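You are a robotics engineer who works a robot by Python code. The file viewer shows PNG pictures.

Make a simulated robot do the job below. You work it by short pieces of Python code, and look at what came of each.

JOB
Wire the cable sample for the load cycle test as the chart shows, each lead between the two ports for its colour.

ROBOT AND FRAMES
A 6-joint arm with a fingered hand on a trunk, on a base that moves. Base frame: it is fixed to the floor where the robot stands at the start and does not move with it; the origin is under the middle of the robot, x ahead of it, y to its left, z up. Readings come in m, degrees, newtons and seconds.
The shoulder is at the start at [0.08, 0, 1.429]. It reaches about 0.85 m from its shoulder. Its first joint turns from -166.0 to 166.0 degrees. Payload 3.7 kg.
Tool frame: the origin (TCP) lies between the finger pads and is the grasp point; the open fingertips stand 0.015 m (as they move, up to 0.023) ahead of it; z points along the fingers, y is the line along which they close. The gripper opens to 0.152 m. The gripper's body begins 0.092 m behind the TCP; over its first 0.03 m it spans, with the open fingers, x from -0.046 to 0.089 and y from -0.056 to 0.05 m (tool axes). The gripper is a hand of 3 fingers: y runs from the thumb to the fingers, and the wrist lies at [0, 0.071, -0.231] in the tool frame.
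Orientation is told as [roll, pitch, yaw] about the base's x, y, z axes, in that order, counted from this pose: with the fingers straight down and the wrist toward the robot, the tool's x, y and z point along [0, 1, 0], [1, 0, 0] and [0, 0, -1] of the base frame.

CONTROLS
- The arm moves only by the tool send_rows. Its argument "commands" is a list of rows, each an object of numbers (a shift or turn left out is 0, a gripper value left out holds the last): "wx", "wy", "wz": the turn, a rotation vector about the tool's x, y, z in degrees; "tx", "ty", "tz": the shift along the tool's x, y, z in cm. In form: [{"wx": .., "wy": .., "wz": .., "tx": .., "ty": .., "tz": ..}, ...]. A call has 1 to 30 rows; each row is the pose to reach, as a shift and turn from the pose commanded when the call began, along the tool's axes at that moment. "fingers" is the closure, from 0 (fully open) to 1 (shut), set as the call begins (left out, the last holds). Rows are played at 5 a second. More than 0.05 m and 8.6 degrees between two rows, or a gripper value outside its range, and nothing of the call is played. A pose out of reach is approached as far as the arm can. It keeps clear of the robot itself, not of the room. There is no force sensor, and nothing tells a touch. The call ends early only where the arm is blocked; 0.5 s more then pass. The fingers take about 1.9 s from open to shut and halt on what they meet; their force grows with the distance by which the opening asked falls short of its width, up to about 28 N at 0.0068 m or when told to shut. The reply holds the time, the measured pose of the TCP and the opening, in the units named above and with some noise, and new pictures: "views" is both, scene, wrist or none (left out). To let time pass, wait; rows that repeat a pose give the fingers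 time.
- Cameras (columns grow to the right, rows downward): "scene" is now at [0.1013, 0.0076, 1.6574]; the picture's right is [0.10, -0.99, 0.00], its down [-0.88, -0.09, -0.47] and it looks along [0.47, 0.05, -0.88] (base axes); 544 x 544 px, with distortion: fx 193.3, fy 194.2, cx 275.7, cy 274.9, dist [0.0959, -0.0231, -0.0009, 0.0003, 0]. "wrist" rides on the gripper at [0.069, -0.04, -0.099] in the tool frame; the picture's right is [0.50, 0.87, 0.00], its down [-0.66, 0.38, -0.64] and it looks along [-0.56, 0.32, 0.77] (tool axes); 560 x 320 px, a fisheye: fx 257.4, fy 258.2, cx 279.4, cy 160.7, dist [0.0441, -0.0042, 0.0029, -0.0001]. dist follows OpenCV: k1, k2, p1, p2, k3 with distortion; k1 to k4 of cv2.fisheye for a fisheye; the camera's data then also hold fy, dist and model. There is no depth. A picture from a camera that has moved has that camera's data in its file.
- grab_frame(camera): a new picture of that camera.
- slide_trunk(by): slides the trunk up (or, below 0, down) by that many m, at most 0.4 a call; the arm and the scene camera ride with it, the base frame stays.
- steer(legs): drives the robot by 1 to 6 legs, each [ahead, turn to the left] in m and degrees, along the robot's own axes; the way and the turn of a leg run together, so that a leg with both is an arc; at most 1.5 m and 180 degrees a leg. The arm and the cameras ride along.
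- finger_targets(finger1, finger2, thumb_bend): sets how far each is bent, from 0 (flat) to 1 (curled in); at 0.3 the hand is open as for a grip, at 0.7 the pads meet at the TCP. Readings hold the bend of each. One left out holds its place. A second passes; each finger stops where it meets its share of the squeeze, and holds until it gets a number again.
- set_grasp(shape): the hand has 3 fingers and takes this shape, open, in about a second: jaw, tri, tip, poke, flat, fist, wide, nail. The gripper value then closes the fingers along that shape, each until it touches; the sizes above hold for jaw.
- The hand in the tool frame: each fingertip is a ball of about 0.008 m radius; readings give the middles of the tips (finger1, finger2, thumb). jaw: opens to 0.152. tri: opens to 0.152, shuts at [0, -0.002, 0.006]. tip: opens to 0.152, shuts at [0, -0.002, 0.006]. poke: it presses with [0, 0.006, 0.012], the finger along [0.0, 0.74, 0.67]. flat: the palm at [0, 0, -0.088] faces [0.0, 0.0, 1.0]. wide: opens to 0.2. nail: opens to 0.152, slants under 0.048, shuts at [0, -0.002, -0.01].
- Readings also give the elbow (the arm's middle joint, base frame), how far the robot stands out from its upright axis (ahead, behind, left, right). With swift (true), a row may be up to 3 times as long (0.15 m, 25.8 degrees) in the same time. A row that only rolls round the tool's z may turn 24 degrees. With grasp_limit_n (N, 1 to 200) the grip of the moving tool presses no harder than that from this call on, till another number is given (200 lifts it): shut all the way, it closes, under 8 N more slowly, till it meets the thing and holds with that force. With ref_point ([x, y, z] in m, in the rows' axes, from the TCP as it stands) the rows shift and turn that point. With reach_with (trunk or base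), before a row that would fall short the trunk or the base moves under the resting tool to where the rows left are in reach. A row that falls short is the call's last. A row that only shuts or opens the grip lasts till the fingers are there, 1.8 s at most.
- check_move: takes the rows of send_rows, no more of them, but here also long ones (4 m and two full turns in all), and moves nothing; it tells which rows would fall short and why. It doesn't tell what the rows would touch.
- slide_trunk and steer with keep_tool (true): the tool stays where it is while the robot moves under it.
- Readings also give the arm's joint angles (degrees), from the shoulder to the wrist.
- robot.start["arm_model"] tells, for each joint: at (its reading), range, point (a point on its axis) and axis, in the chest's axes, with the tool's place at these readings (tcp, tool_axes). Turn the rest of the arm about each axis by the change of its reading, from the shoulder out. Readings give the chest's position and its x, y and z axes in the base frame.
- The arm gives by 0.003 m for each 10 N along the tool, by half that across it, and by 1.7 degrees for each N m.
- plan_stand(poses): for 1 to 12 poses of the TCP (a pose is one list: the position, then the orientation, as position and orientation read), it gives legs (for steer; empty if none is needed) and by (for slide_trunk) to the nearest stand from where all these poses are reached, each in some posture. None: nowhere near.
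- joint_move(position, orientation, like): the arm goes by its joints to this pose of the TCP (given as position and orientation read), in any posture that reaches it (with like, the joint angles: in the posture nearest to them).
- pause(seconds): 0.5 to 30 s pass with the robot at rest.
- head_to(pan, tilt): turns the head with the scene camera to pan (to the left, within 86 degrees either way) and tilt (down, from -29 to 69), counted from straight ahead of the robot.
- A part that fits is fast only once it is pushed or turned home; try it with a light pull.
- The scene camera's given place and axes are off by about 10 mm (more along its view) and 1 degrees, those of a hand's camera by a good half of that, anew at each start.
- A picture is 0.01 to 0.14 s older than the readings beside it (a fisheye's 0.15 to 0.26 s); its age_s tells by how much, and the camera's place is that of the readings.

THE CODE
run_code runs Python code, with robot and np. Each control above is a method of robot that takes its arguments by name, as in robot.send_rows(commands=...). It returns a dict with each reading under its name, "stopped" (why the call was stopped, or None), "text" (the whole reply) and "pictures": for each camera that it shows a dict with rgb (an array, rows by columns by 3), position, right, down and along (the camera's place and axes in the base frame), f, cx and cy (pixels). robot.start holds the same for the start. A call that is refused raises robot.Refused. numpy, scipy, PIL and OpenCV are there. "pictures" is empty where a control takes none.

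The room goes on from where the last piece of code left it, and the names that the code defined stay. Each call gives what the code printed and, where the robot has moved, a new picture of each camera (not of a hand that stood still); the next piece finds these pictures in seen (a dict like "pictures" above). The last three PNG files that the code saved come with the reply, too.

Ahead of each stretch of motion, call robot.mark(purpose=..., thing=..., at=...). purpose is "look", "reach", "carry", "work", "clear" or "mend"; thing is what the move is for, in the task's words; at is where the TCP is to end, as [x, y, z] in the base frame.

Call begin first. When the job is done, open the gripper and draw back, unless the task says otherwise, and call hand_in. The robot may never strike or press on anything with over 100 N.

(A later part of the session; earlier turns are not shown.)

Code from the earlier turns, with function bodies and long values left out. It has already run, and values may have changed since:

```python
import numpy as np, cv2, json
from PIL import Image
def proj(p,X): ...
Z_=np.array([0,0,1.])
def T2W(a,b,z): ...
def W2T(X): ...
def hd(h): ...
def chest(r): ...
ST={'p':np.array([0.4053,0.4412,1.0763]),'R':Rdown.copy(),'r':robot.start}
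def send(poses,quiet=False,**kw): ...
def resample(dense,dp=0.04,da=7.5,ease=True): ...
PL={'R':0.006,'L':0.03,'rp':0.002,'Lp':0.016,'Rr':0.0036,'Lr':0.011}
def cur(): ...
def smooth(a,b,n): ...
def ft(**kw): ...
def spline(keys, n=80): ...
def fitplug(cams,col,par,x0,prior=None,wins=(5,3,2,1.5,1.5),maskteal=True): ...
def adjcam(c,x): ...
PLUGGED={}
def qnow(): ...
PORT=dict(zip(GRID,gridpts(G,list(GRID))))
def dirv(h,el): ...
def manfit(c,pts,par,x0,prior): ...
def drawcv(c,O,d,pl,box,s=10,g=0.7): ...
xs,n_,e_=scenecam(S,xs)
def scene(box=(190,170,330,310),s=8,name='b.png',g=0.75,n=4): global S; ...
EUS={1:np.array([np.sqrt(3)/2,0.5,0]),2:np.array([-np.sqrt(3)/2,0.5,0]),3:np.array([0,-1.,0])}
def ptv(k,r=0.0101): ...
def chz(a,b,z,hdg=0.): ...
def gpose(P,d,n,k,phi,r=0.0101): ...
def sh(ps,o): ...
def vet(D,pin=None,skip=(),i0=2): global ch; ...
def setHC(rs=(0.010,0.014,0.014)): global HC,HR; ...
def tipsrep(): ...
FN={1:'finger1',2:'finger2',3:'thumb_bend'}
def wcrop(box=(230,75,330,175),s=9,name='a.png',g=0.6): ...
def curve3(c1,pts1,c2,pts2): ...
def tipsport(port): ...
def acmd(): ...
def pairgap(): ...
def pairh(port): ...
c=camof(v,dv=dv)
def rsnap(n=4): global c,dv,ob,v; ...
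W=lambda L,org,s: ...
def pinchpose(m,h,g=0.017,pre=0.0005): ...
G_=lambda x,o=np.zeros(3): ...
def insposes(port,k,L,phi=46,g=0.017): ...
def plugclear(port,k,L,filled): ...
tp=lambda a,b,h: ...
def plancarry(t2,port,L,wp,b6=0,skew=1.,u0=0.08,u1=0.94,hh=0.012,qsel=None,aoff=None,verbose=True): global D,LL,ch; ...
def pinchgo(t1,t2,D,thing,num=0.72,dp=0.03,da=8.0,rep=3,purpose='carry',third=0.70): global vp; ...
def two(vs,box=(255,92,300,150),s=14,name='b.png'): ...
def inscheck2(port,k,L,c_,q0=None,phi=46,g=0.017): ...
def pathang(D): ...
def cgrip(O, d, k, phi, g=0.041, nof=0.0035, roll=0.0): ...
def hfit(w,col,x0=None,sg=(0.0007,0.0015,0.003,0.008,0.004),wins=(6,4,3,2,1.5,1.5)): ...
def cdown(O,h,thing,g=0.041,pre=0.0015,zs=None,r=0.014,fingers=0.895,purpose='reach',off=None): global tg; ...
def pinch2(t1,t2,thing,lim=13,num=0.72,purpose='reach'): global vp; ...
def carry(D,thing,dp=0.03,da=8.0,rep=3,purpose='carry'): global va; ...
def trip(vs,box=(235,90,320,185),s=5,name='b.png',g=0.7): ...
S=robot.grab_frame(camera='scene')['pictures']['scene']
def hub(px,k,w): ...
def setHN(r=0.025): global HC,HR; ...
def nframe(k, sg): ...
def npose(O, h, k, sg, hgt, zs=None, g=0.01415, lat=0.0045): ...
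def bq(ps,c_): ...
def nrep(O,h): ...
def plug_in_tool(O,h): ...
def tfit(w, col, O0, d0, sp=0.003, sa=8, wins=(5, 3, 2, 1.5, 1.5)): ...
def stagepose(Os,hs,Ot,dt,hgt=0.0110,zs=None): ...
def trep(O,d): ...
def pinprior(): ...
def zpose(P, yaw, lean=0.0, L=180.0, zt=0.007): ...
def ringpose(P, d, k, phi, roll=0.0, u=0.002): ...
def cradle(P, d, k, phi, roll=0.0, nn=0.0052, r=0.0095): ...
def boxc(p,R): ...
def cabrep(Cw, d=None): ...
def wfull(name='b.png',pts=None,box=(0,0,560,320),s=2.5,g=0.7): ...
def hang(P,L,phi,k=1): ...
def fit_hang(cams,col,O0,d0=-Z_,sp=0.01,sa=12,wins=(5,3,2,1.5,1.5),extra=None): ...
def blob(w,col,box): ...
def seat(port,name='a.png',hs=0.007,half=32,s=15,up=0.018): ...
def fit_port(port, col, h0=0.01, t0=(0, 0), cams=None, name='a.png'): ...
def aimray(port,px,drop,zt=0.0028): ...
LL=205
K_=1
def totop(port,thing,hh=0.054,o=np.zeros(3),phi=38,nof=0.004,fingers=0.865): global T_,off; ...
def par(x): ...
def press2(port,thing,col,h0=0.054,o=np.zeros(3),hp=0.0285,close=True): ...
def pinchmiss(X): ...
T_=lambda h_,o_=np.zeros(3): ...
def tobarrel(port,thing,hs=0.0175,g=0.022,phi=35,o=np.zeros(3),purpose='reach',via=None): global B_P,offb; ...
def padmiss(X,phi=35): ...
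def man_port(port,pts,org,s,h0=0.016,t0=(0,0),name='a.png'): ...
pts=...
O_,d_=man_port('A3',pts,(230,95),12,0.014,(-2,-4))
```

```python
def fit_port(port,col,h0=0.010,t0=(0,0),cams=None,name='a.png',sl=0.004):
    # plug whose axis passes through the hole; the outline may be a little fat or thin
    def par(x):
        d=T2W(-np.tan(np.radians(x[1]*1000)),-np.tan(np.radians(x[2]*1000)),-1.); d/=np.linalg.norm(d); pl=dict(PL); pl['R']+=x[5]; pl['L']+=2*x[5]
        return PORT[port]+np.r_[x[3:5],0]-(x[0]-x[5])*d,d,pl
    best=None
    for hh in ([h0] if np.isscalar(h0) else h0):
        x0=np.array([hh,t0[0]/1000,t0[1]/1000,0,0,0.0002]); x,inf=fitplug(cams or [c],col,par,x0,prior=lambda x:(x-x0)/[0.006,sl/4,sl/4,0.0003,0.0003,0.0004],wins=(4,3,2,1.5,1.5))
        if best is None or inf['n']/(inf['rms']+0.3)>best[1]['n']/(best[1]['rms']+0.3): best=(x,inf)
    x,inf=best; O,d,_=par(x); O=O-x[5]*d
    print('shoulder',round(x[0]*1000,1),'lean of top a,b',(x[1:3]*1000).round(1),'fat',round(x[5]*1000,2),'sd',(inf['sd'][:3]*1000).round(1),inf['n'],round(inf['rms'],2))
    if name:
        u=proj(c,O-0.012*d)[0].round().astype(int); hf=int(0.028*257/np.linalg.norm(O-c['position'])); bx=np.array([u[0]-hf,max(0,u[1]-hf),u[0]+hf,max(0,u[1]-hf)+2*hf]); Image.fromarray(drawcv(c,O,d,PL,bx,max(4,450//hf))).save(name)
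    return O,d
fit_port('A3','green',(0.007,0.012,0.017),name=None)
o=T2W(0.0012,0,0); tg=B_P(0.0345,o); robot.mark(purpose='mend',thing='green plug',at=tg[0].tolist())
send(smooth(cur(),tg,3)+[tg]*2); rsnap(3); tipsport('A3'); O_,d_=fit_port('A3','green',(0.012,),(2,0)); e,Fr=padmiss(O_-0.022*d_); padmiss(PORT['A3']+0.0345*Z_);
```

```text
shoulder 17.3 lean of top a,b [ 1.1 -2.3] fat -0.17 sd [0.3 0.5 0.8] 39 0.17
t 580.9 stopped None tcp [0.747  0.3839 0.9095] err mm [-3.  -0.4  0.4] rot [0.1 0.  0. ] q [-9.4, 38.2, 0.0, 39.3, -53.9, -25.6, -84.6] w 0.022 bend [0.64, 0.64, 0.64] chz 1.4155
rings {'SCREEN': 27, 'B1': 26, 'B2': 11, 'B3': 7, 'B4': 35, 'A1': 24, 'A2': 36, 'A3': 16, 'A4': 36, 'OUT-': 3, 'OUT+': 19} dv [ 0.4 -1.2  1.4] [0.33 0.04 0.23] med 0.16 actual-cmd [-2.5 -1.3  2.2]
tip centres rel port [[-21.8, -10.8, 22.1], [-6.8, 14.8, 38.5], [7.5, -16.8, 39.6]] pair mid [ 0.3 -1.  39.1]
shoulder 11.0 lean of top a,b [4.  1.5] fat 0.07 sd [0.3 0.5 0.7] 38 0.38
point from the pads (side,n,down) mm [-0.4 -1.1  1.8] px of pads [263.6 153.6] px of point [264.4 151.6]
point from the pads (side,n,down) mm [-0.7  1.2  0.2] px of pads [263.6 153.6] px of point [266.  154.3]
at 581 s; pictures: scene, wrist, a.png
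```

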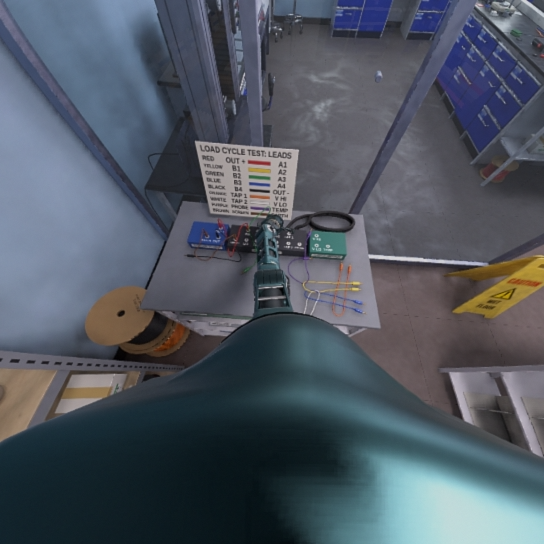

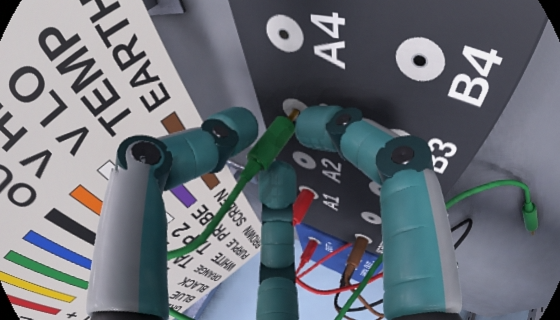

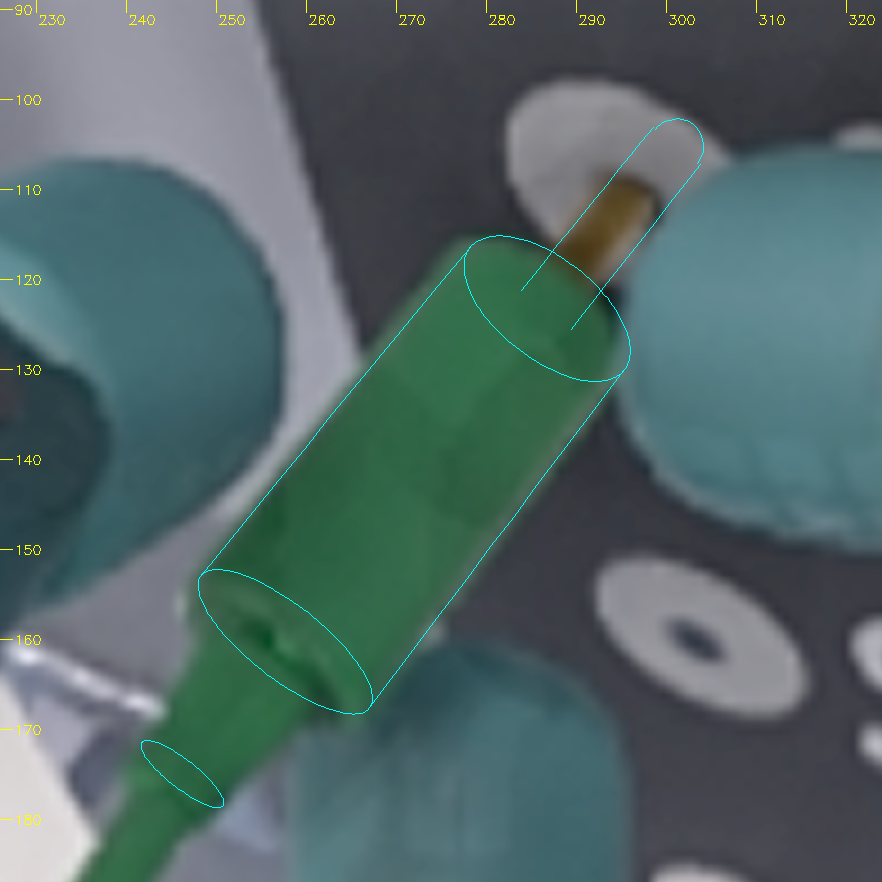

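```python
robot.mark(purpose='work',thing='press green plug home',at=B_P(0.0235)[0].tolist())
ft(finger2=0.71,thumb_bend=0.71); tipsrep(); ft(finger1=0.69); tipsrep(); z0=ST['r']['position'][2]-cur()[0][2]
o=T2W(-0.0005,0.0005,0)
def lagz(): return ST['r']['position'][2]-cur()[0][2]-z0
if pairgap()>0.022:
    send([B_P(0.0345,o),B_P(0.032,o),B_P(0.029,o),B_P(0.026,o),B_P(0.026,o),B_P(0.026,o)]); tipsrep(); print('lag',lagz())
rsnap(3); tipsport('A3'); seat('A3',hs=0.0015,half=45,s=10)
```

```text
t 582.4 stopped None tcp [0.7503 0.3807 0.9095] err mm [ 0.3 -3.6  0.4] rot [-0.1 -0.1 -0.4] q [-9.2, 38.3, 0.0, 39.3, -54.2, -25.7, -84.4] w 0.0056 bend [0.64, 0.63, 0.74] chz 1.4148
tips r,z [(0.0197, 0.0058), (0.0185, 0.0098), (0.001, 0.0028)]
tips [[17.0, 10.0, 5.8], [-16.4, 8.6, 9.8], [-0.3, -1.0, 2.8]] gap 20.0
t 583.6 stopped None tcp [0.7459 0.3853 0.9103] err mm [-4.1  1.   1.2] rot [0.2 0.2 0.2] q [-9.5, 38.2, 0.0, 39.3, -53.3, -25.7, -85.2] w 0.0043 bend [0.68, 0.68, 0.69] chz 1.4162
tips r,z [(0.0124, 0.0073), (0.0117, 0.008), (0.0103, 0.0057)]
tips [[10.2, 7.0, 7.3], [-10.1, 6.0, 8.0], [-0.2, -10.3, 5.7]] gap 19.2
rings {'SCREEN': 16, 'B1': 13, 'B3': 20, 'B4': 35, 'A1': 26, 'A2': 17, 'A3': 19, 'A4': 36, 'OUT-': 5, 'EARTH': 9, 'OUT+': 16} dv [ 1.  -1.3  0.6] [0.19 0.02 0.2 ] med 0.19 actual-cmd [-1.4 -1.9  1.7]
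tip centres rel port [[-14.8, -7.7, 24.7], [-5.0, 7.1, 34.5], [1.6, -10.9, 36.0]] pair mid [-1.7 -1.9 35.2]
at 584 s; pictures: scene, wrist, a.png
```

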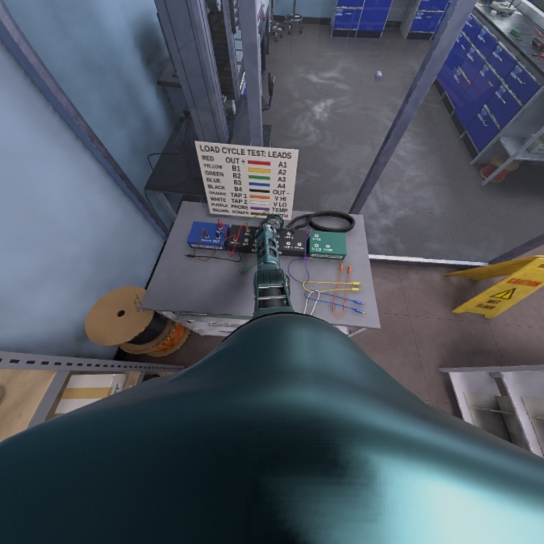

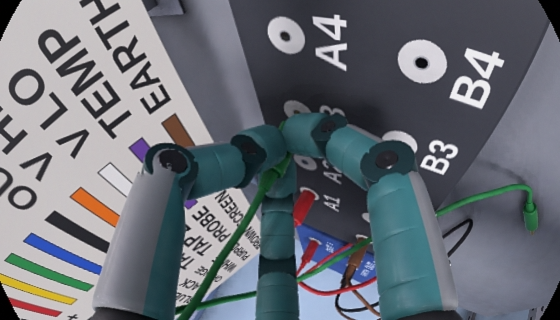

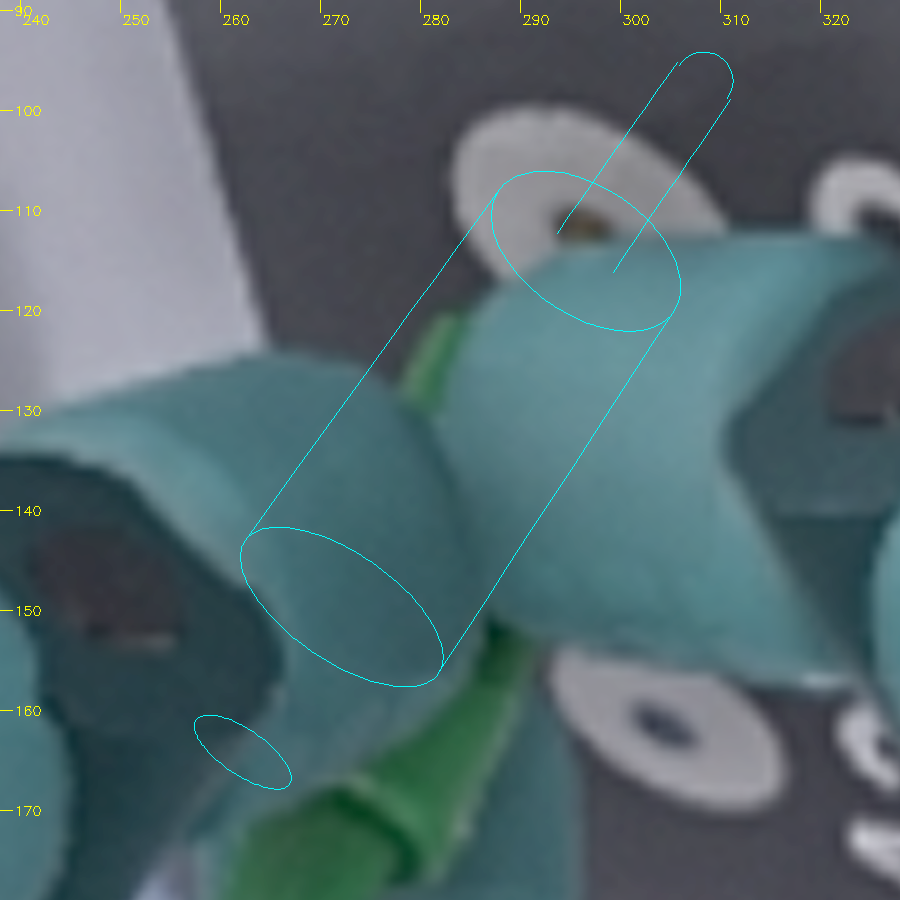

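```python
robot.mark(purpose='mend',thing='green plug',at=cur()[0].tolist())
send([cur()]*4,fingers=0.84); tipsrep(); rsnap(3); tipsport('A3'); wcrop((230,95,330,195),11,'a.png',0.45)
```

```text
t 586.0 stopped None tcp [0.7453 0.3853 0.9089] err mm [-4.8  1.  -0.2] rot [0.2 0.1 0. ] q [-9.4, 38.1, 0.0, 39.6, -53.7, -25.6, -84.9] w 0.0251 bend [0.64, 0.63, 0.63] chz 1.4149
tips [[17.4, 9.7, 6.1], [-17.9, 11.0, 7.2], [0.4, -20.5, 6.3]] gap 36.4
rings {'SCREEN': 16, 'B1': 28, 'B2': 12, 'B3': 8, 'B4': 34, 'A1': 25, 'A2': 35, 'A3': 18, 'A4': 36, 'OUT-': 6, 'EARTH': 4, 'OUT+': 18} dv [ 1.6  0.3 -0. ] [ 0.25 -0.03  0.27] med 0.16 actual-cmd [-2.7 -0.9  2.4]
tip centres rel port [[-21.8, -10.8, 22.0], [-7.0, 16.9, 38.3], [7.9, -16.4, 39.0]] pair mid [ 0.4  0.2 38.6]
at 586 s; pictures: scene, wrist, a.png
```

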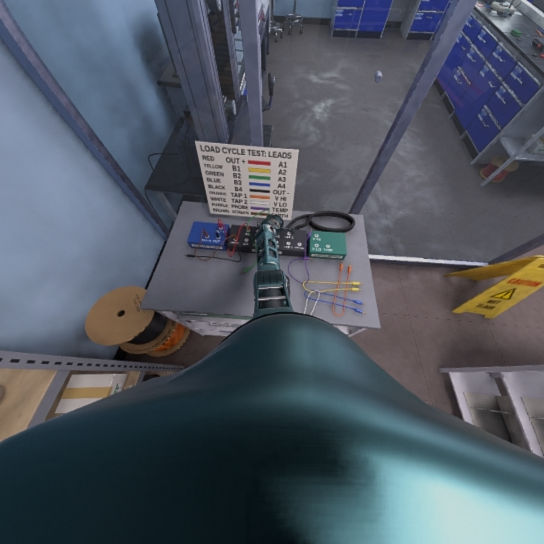

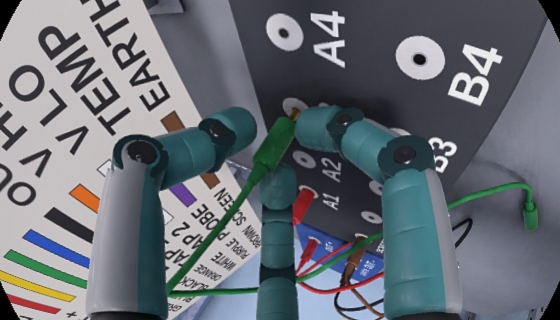

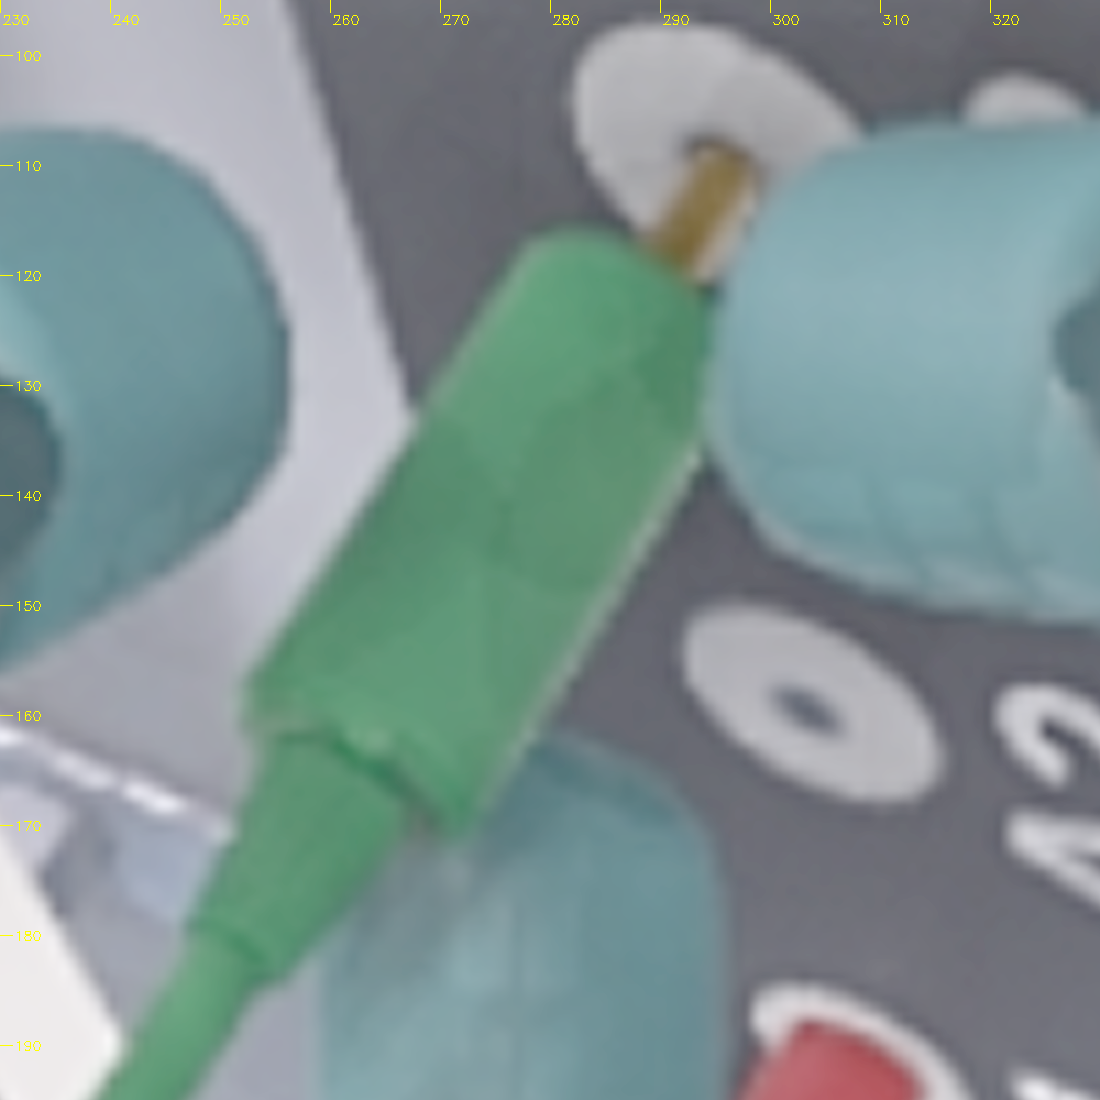

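```python
pts={'side':[(495,280),(430,385),(350,515),(280,630),(250,678),(700,455),(630,575),(560,695),(495,800)],'front':[(540,232),(590,228),(645,245),(700,290)],'back':[(262,690),(320,700),(385,738),(440,790)],'rel':[(195,922),(235,940),(268,975)],'pin':[(655,225),(690,165),(700,265),(740,205)]}
O_,d_=man_port('A3',pts,(230,95),11,0.012,(-2,0)); e,Fr=padmiss(O_-0.022*d_); print(W2T(O_-0.038*d_-PORT['A3'])*1000)
fit_port('A3','green',(0.012,),(-2,0),name='b.png');
```

```text
manfit [11.7  0.   5.9 -0.9 -0.8] sd [0.3 0.5 0.8 0.3 0.2] rms 0.67
point from the pads (side,n,down) mm [-2.4  0.5  1.4] px of pads [263.6 153.6] px of point [268.1 154.9]
[-0.3601  3.987  49.4751]
shoulder 10.6 lean of top a,b [-0.6  2.4] fat -0.12 sd [0.3 0.4 0.8] 36 0.5
at 586 s; pictures: a.png, b.png
```

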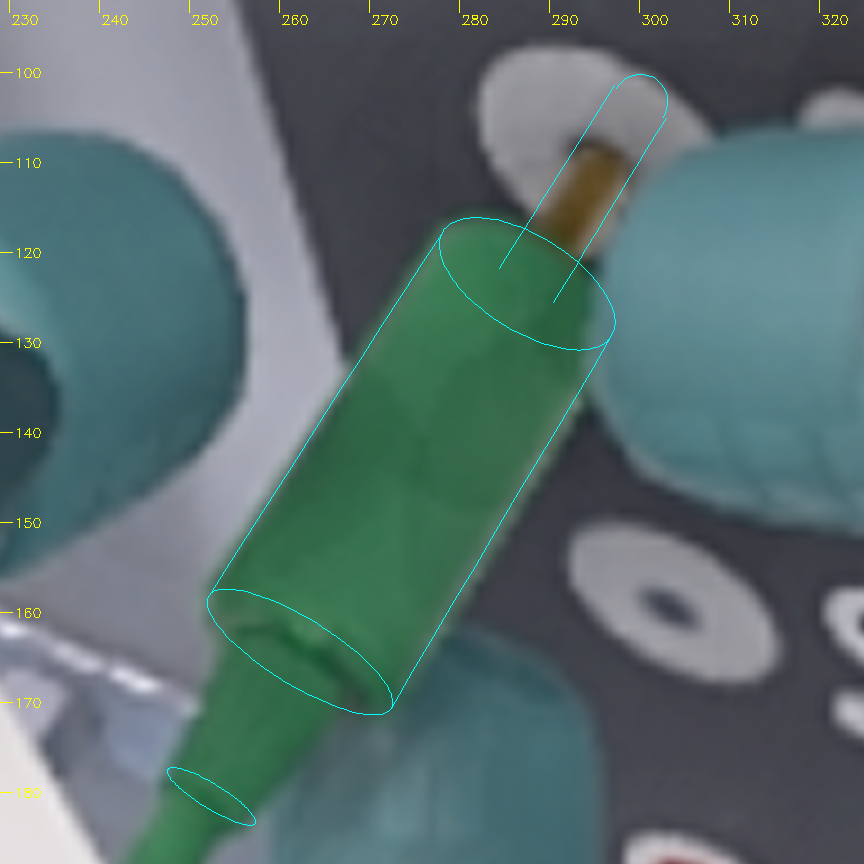

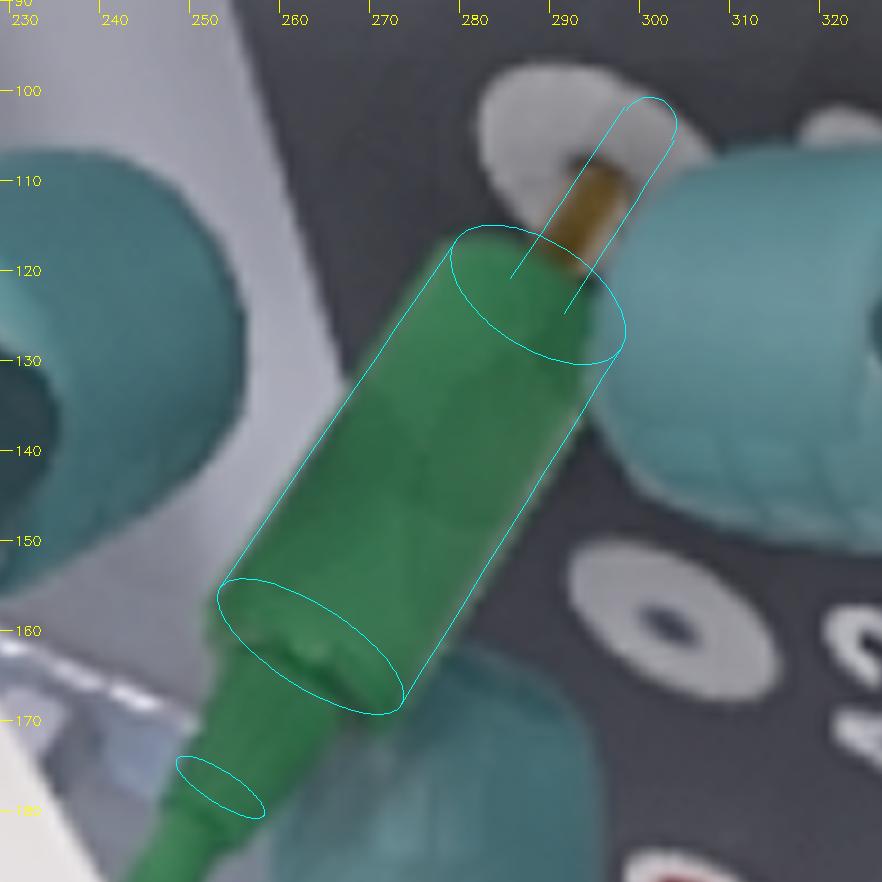

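```python
def topinch(port,thing,h_,top,phi=38,nb=0.0006,purpose='reach',via=None):
    # pinch the cable just over the relief; top: offset of the plug's top from the axis
    global TP,offt
    offt=acmd(); offt[2]=0.002
    TP=lambda z_,o_=np.zeros(3):sh(gpose(PORT[port]+z_*Z_+o_-nb*hd(LL),-Z_,hd(LL),K_,phi,0.0105),offt)
    setHC((0.018,0.018,0.018)); tg=TP(h_,top); D=spline([cur()]+(via or [])+[tg]); m_,c_=vet(D+[TP(0.034)],i0=0)
    if m_<1: return False
    robot.mark(purpose=purpose,thing='top of '+thing,at=tg[0].tolist()); send(resample(D,dp=0.012,da=5)+[tg]*2,fingers=0.865); rsnap(3)
    e=acmd()-offt; print('offset error',(W2T(e)*1000).round(1)); e[2]=0; offt=offt+e; pinchmiss(PORT[port]+h_*Z_+top); return True
top=T2W(-0.0012,0.002,0); topinch('A3','green plug',0.051,top,purpose='mend'); wcrop((230,85,330,185),10,'a.png',0.5)
```

```text
q end [ -9.  38.   0.  38. -62. -23. -75.] margin 34.4 min|q6| 23.0 {'table': (60, 0, 80), 'box': (7, 0, 80), 'chart': (40, 14, 0), 'plugs': (56, 8, 0)}
t 587.0 stopped None tcp [0.746  0.3874 0.9262] err mm [-3.5  0.5  0.1] rot [-0.1  0.3  0.1] q [-9.5, 34.8, 0.0, 48.0, -49.1, -27.2, -89.2] w 0.0203 bend [0.65, 0.65, 0.65] chz 1.4149
rings {'SCREEN': 14, 'B1': 14, 'B3': 36, 'B4': 36, 'A1': 26, 'A3': 29, 'A4': 24, 'OUT-': 8, 'OUT+': 23} dv [ 0.8 -0.8 -0.3] [0.2  0.01 0.23] med 0.17 actual-cmd [-3.  -0.7  2.3]
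offset error [-0.4  0.1  0.3]
point from the pads (side,n,down) mm [0.3 0.3 0.3] px of pads [266.9 152.1] px of point [267.2 151.3]
at 587 s; pictures: scene, wrist, a.png
```

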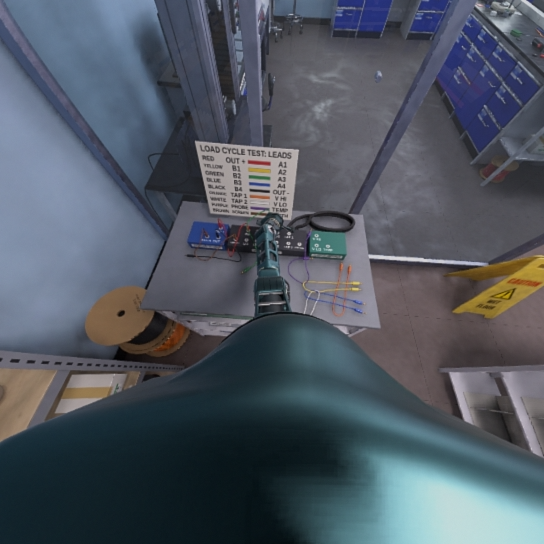

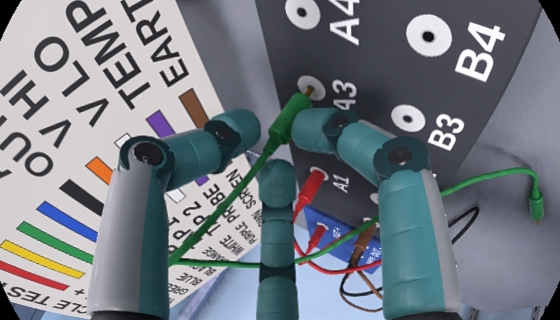

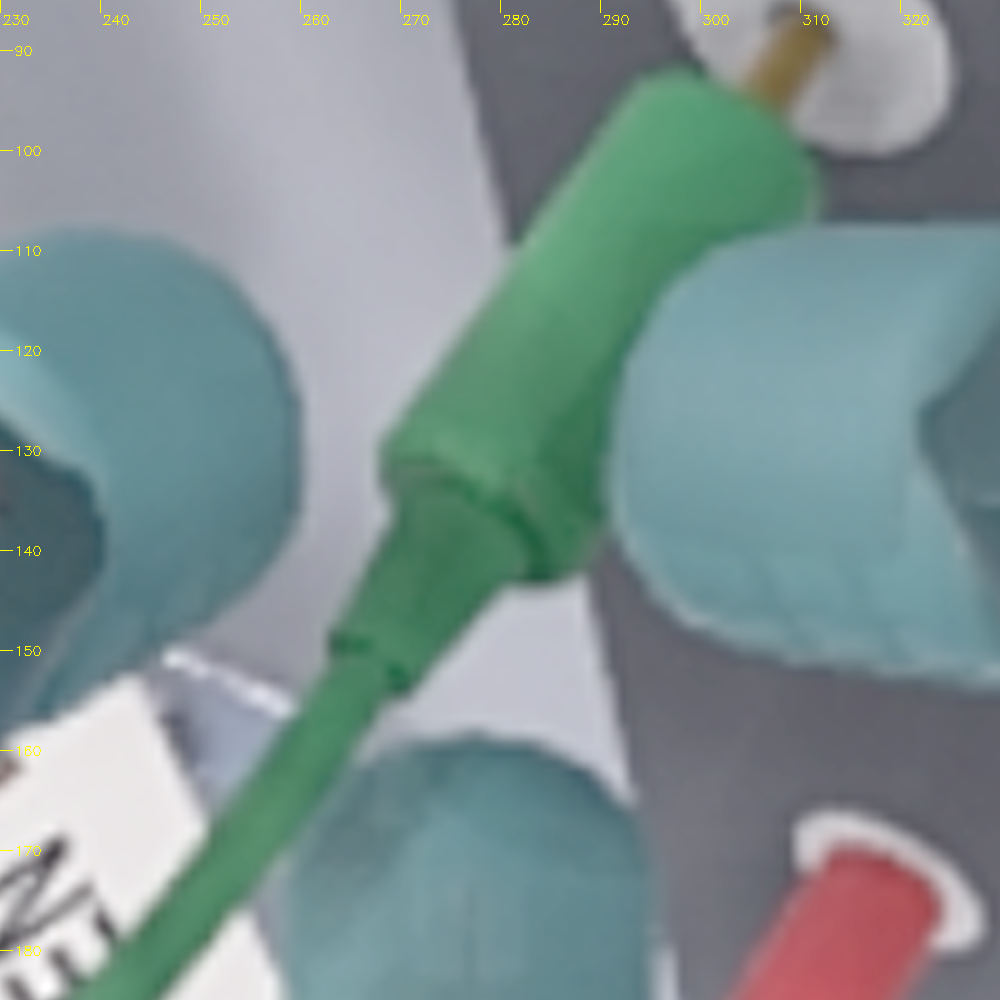

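```python
def pushtop(port,thing,col,h0,top,close=True):
    robot.mark(purpose='work',thing='press '+thing+' home',at=TP(0.030)[0].tolist())
    if close:
        ft(**{FN[j]:0.705 for j in (1,2,3) if j!=K_}); tipsrep(); t_=np.array(ST['r']['fingertips']); rr=[np.hypot(*t_[j-1,:2]) for j in (1,2,3) if j!=K_]
        if pairgap()<0.0162 or abs(rr[0]-rr[1])>0.006: print('pinch not as expected'); rsnap(3); wcrop(); return False
    n=hd(LL); z0=ST['r']['position'][2]-cur()[0][2]; lag=lambda:ST['r']['position'][2]-cur()[0][2]-z0
    hs=np.arange(h0-0.003,0.0365,-0.003); k_=[TP(h0-0.001,0.4*top)]+[TP(x_,n*min(0.0008,0.0002*i)) for i,x_ in enumerate(hs)]
    send(k_+[TP(0.036,0.001*n)]*2); tipsrep(); print('lag',round(lag()*1000,1))
    if lag()>0.0105: rsnap(3); tipsport(port); seat(port,hs=0.0015,half=45,s=10); print('jam'); return False
    send([TP(0.032,0.0012*n),TP(0.028,0.0015*n),TP(0.028,0.0015*n),TP(0.028,0.0015*n)]); tipsrep(); print('lag',round(lag()*1000,1)); rsnap(3); tipsport(port); hh=pairh(port)
    if not 0.0345<hh<0.0395: print('height not as at home',hh); seat(port,hs=0.0015,half=45,s=10); return False
    robot.mark(purpose='work',thing='light pull on '+thing,at=TP(0.0415)[0].tolist())
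    send([TP(0.035),TP(hh+0.002),TP(hh+0.003),TP(hh+0.003),TP(hh+0.003)]); tipsrep(); rsnap(3); tipsport(port); rose=pairh(port)-hh; print('rose by',round(rose*1000,1)); seat(port,hs=0.0015,half=45,s=10)
    if rose<0.0035: PLUGGED[port]=col
    return True
print(pushtop('A3','green plug','green',0.051,top))
```

```text
t 588.1 stopped None tcp [0.7461 0.3872 0.9267] err mm [-3.3  0.4  0.6] rot [-0.1  0.1  0.2] q [-9.5, 34.8, 0.0, 47.9, -49.2, -27.1, -89.2] w 0.0088 bend [0.65, 0.69, 0.7] chz 1.4149
tips r,z [(0.0183, 0.0061), (0.0097, 0.0069), (0.0091, 0.0058)]
tips [[16.2, 8.6, 6.1], [-8.4, 4.9, 6.9], [-0.6, -9.1, 5.8]] gap 16.1
pinch not as expected
rings {'SCREEN': 16, 'B1': 14, 'B3': 36, 'B4': 35, 'A1': 26, 'A3': 29, 'A4': 24, 'OUT-': 8, 'EARTH': 4, 'OUT+': 21} dv [ 1.2 -1.  -0.6] [0.2  0.01 0.23] med 0.17 actual-cmd [-2.4 -1.1  2.5]
False
at 588 s; pictures: scene, wrist, a.png
```

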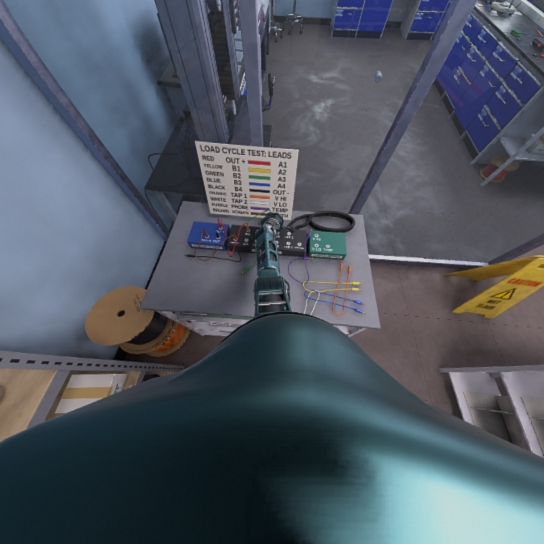

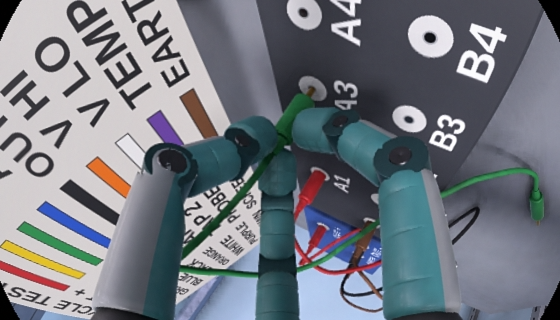

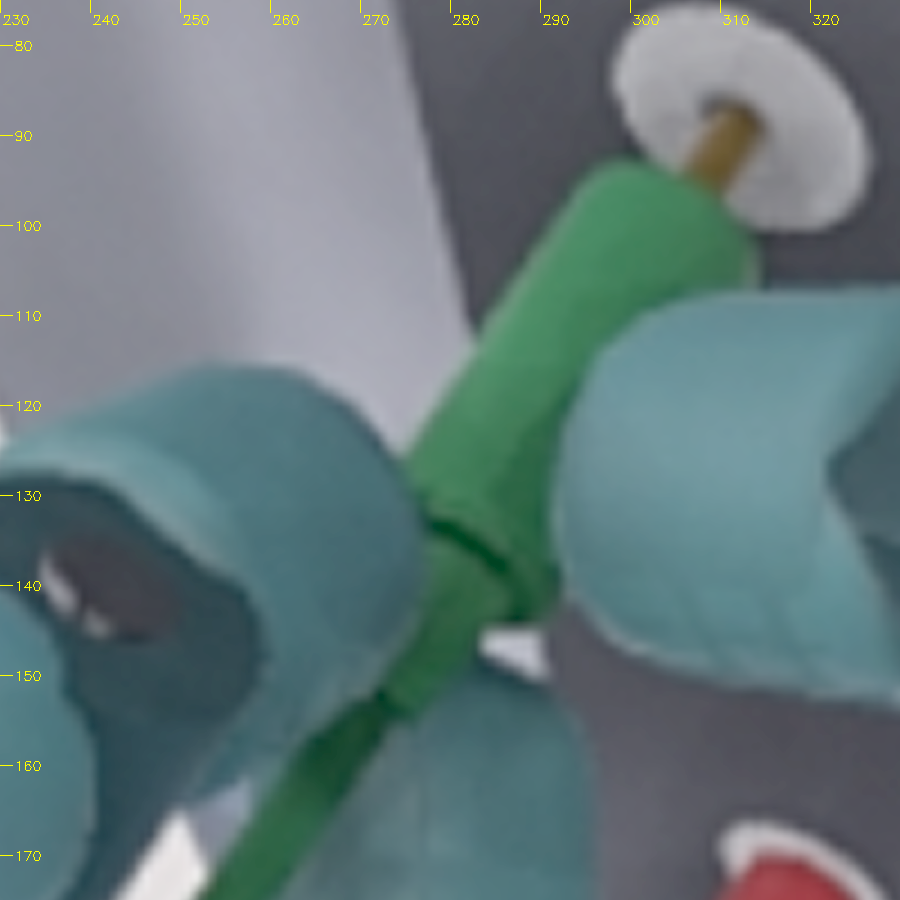

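```python
TP0=TP; of=T2W(0.0018,0.0002,0); TP=lambda z_,o_=np.zeros(3):TP0(z_,o_+of)
print(pushtop('A3','green plug','green',0.051,top-of,close=False))
```

```text
t 589.7 stopped None tcp [0.7515 0.3872 0.9174] err mm [-0.4  2.7  6.3] rot [ 0.1 -0.5  0.2] q [-9.2, 37.1, 0.0, 40.8, -57.9, -23.6, -79.5] w 0.0089 bend [0.65, 0.69, 0.7] chz 1.4162
tips [[16.2, 8.6, 6.1], [-7.4, 5.0, 7.9], [0.3, -9.5, 7.1]] gap 16.4
lag 5.7
t 590.9 stopped None tcp [0.7512 0.3855 0.9117] err mm [-0.2  1.2  8.6] rot [ 0.1 -0.7  0.2] q [-9.2, 37.9, 0.0, 37.7, -63.1, -22.3, -73.8] w 0.0095 bend [0.65, 0.69, 0.7] chz 1.4161
tips [[16.2, 8.6, 6.1], [-8.9, 4.9, 7.4], [0.3, -9.5, 7.1]] gap 17.1
lag 8.0
rings {'SCREEN': 15, 'B1': 17, 'B3': 14, 'B4': 33, 'A1': 26, 'A2': 26, 'A3': 16, 'A4': 35, 'EARTH': 5, 'OUT+': 17} dv [ 1.4 -0.4 -0.7] [ 0.3  -0.04  0.23] med 0.22 actual-cmd [0.6 0.5 9.6]
tip centres rel port [[-14.8, -8.8, 23.5], [-1.4, 7.9, 37.2], [5.1, -7.9, 37.0]] pair mid [ 1.9  0.  37.1]
t 591.9 stopped None tcp [0.7504 0.3863 0.9135] err mm [-2.4  1.4 -1.7] rot [-0.   0.2 -0. ] q [-9.3, 36.8, 0.0, 41.3, -56.5, -24.0, -81.0] w 0.0095 bend [0.65, 0.69, 0.69] chz 1.4162
tips [[16.2, 8.6, 6.1], [-7.8, 4.5, 6.0], [-0.1, -9.0, 6.5]] gap 15.5
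rings {'SCREEN': 16, 'B1': 17, 'B3': 16, 'B4': 36, 'A1': 26, 'A2': 24, 'A3': 18, 'A4': 36, 'EARTH': 9, 'OUT+': 19} dv [ 1.3 -1.1  0.2] [ 0.24 -0.05  0.18] med 0.21 actual-cmd [-1.8  0.2 -0. ]
tip centres rel port [[-16.2, -8.5, 26.1], [-3.5, 6.8, 40.1], [3.5, -7.1, 39.8]] pair mid [ 0.  -0.2 40. ]
rose by 2.9
True
at 592 s; pictures: scene, wrist, a.png
```

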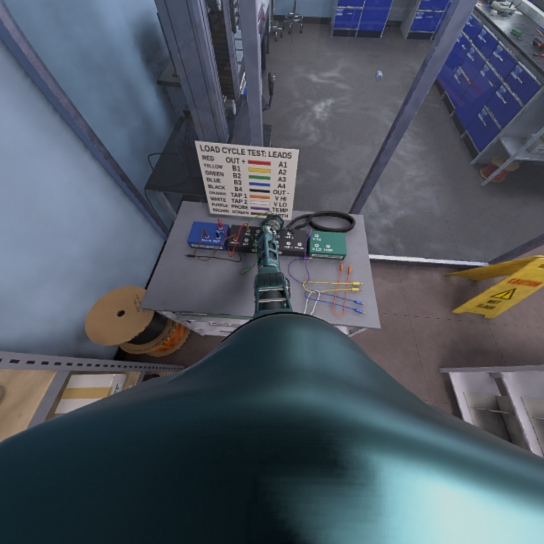

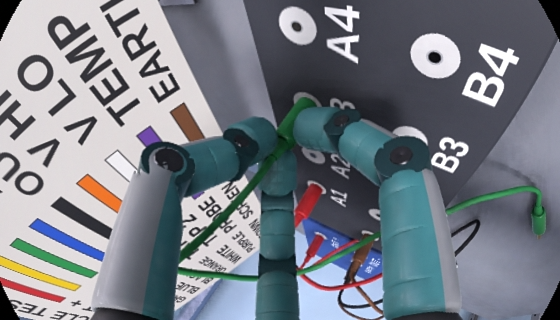

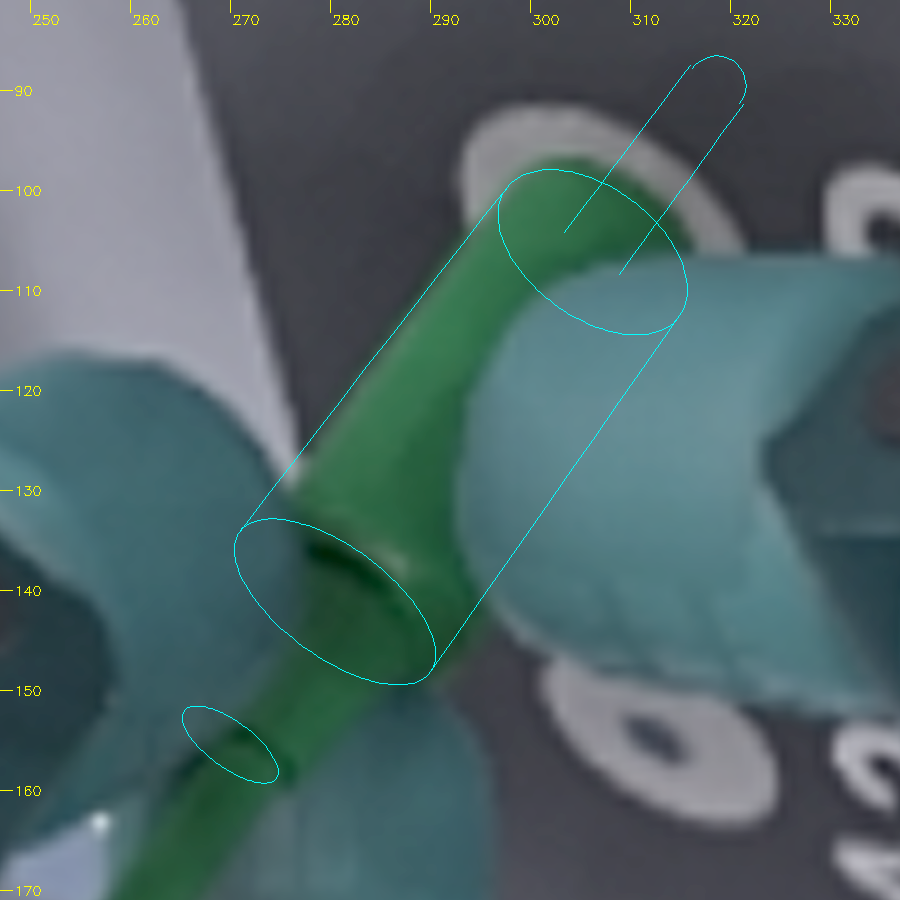

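```python
import inspect
scene((150,150,370,370),5,'b.png'); Sc=adjcam(S,xs); rsnap(3); wfull('a.png'); print(ST['r'].keys()); print({k:W2T(x).round(3).tolist() for k,x in PORT.items()})
```

```text
rings {'SCREEN': 16, 'B1': 17, 'B3': 17, 'B4': 36, 'A1': 26, 'A2': 24, 'A3': 18, 'A4': 36, 'EARTH': 9, 'OUT+': 19} dv [ 1.4 -1.1  0.2] [ 0.25 -0.04  0.18] med 0.2 actual-cmd [-1.8  0.2 -0.1]
dict_keys(['stopped', 'text', 'time', 'position', 'orientation', 'grip_width', 'shape', 'bend', 'fingertips', 'joint angles', 'elbow', "joints allow a turn about the tool's z of", 'trunk travel left (down, up)', 'robot x, y, heading', 'stands out', 'chest position', 'chest axes', 'head pan, tilt', 'pictures'])
{'SCREEN': [0.696, 0.543, 0.873], 'B1': [0.696, 0.488, 0.873], 'B2': [0.697, 0.438, 0.873], 'B3': [0.698, 0.388, 0.873], 'B4': [0.698, 0.338, 0.873], 'TAP2': [0.699, 0.278, 0.873], 'PROBE': [0.7, 0.223, 0.873], 'VLO': [0.701, 0.138, 0.873], 'TEMP': [0.702, 0.083, 0.873], 'A1': [0.756, 0.489, 0.873], 'A2': [0.757, 0.439, 0.873], 'A3': [0.758, 0.389, 0.873], 'A4': [0.758, 0.339, 0.873], 'TAP1': [0.759, 0.279, 0.873], 'VHI': [0.761, 0.139, 0.873], 'OUT-': [0.694, 0.628, 0.873], 'EARTH': [0.694, 0.683, 0.873], 'OUT+': [0.754, 0.629, 0.873]}
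at 592 s; pictures: b.png, a.png
```

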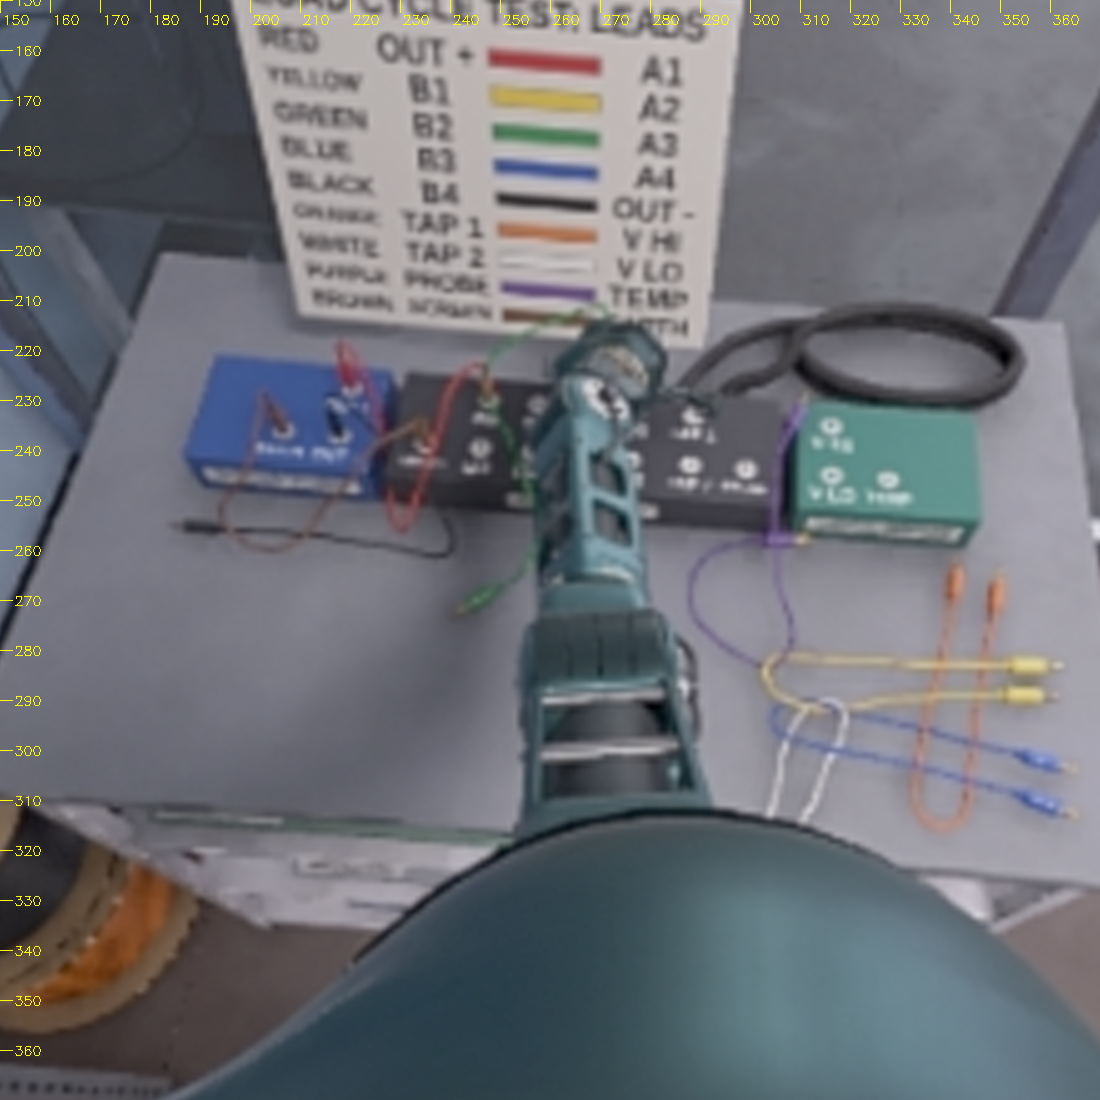

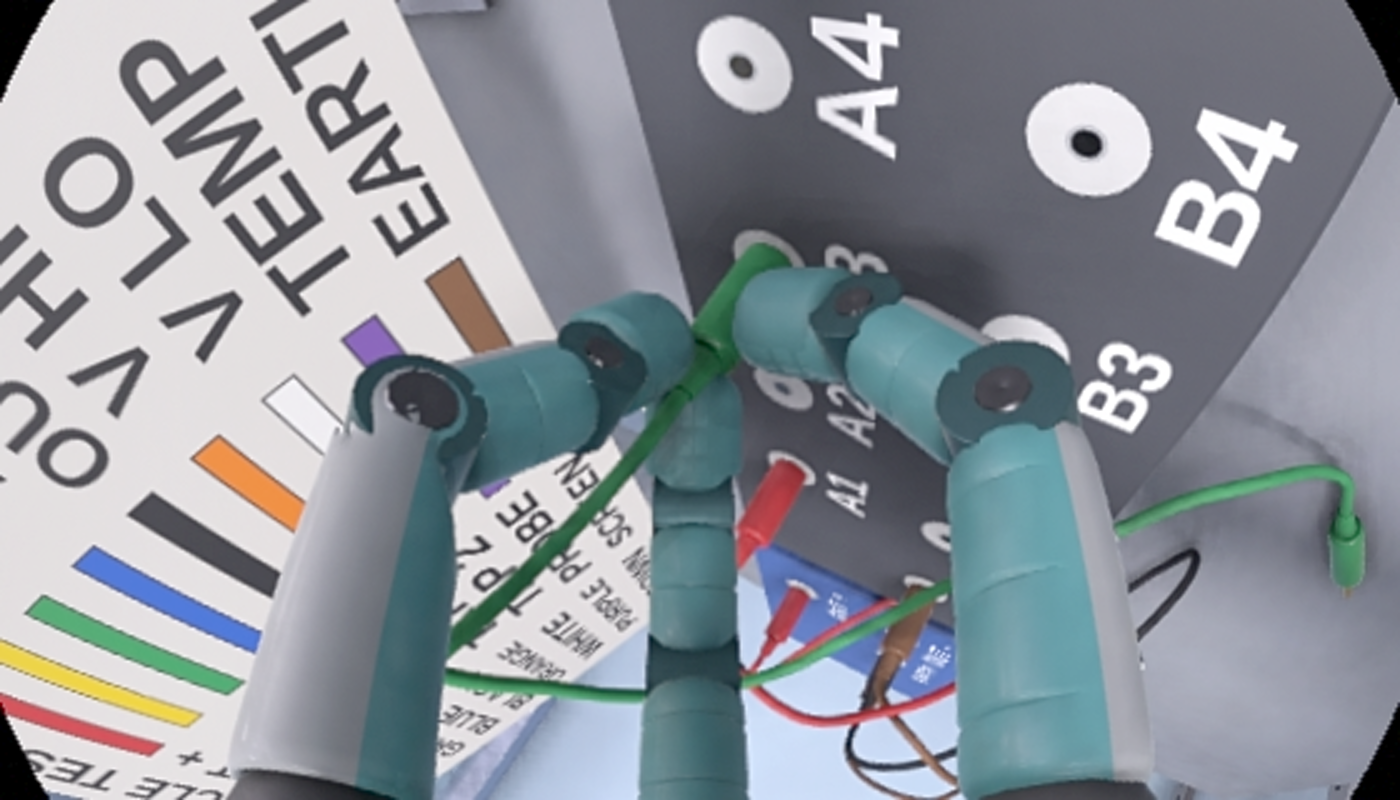

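```python
wp=W([(1347,590),(1347,535),(1347,490),(1335,472),(1300,469),(1250,478),(1200,497),(1150,517),(1120,528),(945,588),(900,612),(850,643),(800,670),(750,686),(640,695),(550,692),(450,677)],(0,0),2.5)
sp=W([(460,612),(490,592),(510,583),(527,565),(535,540),(533,500),(522,465),(510,430),(495,400),(487,370),(500,345),(540,322),(590,305)],(150,150),5)
wp=[(x-0.5,y-0.5) for x,y in wp]; sp=[(x-0.5,y-0.5) for x,y in sp]
cv=curve3(c,wp,Sc,sp); print(cv.round(3))
print(EUS, FN)
```

```text
[[0.541 0.487 0.828 0.015]
 [0.587 0.429 0.85  0.003]
 [0.576 0.446 0.821 0.727]
 [0.58  0.447 0.815 0.562]
 [0.576 0.476 0.795 0.012]
 [0.623 0.428 0.848 0.012]
 [0.637 0.43  0.859 0.009]
 [0.649 0.432 0.87  0.071]
 [0.656 0.435 0.875 0.167]
 [0.692 0.454 0.902 0.165]
 [0.7   0.461 0.911 0.153]
 [0.709 0.468 0.924 0.032]
 [0.719 0.476 0.936 0.182]
 [0.73  0.48  0.947 0.023]
 [0.752 0.464 0.966 0.137]
 [0.764 0.438 0.978 0.006]
 [0.774 0.41  0.987 0.06 ]]
{1: array([0.866, 0.5  , 0.   ]), 2: array([-0.866,  0.5  ,  0.   ]), 3: array([ 0., -1.,  0.])} {1: 'finger1', 2: 'finger2', 3: 'thumb_bend'}
at 592 s; pictures: none, as the robot has not moved
```

```python
ch=chest(ST['r']); print(qnow().round())
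Pk=T2W(0.613,0.428,0.850); dk=dirv(180,-25); print(dk, W2T(dk))
for phi in (45,55,65,75):
    ps=gpose(Pk,dk,Z_,1,phi,0.0105); print(phi,bq(ps,ch),[ (L,bq(hang(PORT['B2']+0.15*Z_,L,phi),ch)) for L in (180,205)], [(z,bq(ps,chz(0.015+0.0,0.291,z))) for z in (1.35,1.3)] )
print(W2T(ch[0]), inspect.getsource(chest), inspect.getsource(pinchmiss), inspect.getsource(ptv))
```

```text
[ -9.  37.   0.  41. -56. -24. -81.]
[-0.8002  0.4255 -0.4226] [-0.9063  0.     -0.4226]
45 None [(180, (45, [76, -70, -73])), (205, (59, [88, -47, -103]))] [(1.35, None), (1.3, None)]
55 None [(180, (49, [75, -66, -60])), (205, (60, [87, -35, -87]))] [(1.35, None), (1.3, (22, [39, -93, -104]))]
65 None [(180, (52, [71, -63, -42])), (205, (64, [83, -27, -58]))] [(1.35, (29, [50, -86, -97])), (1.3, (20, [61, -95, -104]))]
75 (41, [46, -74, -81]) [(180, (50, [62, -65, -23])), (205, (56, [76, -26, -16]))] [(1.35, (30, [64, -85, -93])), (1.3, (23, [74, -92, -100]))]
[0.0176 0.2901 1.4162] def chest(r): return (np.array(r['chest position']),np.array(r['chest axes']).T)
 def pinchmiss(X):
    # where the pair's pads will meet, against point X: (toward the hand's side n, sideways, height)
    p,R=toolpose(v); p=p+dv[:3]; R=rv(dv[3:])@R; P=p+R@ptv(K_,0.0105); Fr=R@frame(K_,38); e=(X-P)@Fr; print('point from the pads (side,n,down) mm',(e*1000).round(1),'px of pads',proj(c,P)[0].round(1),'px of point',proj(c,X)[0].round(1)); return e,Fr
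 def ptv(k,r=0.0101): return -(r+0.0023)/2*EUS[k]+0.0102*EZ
at 592 s; pictures: none, as the robot has not moved
```

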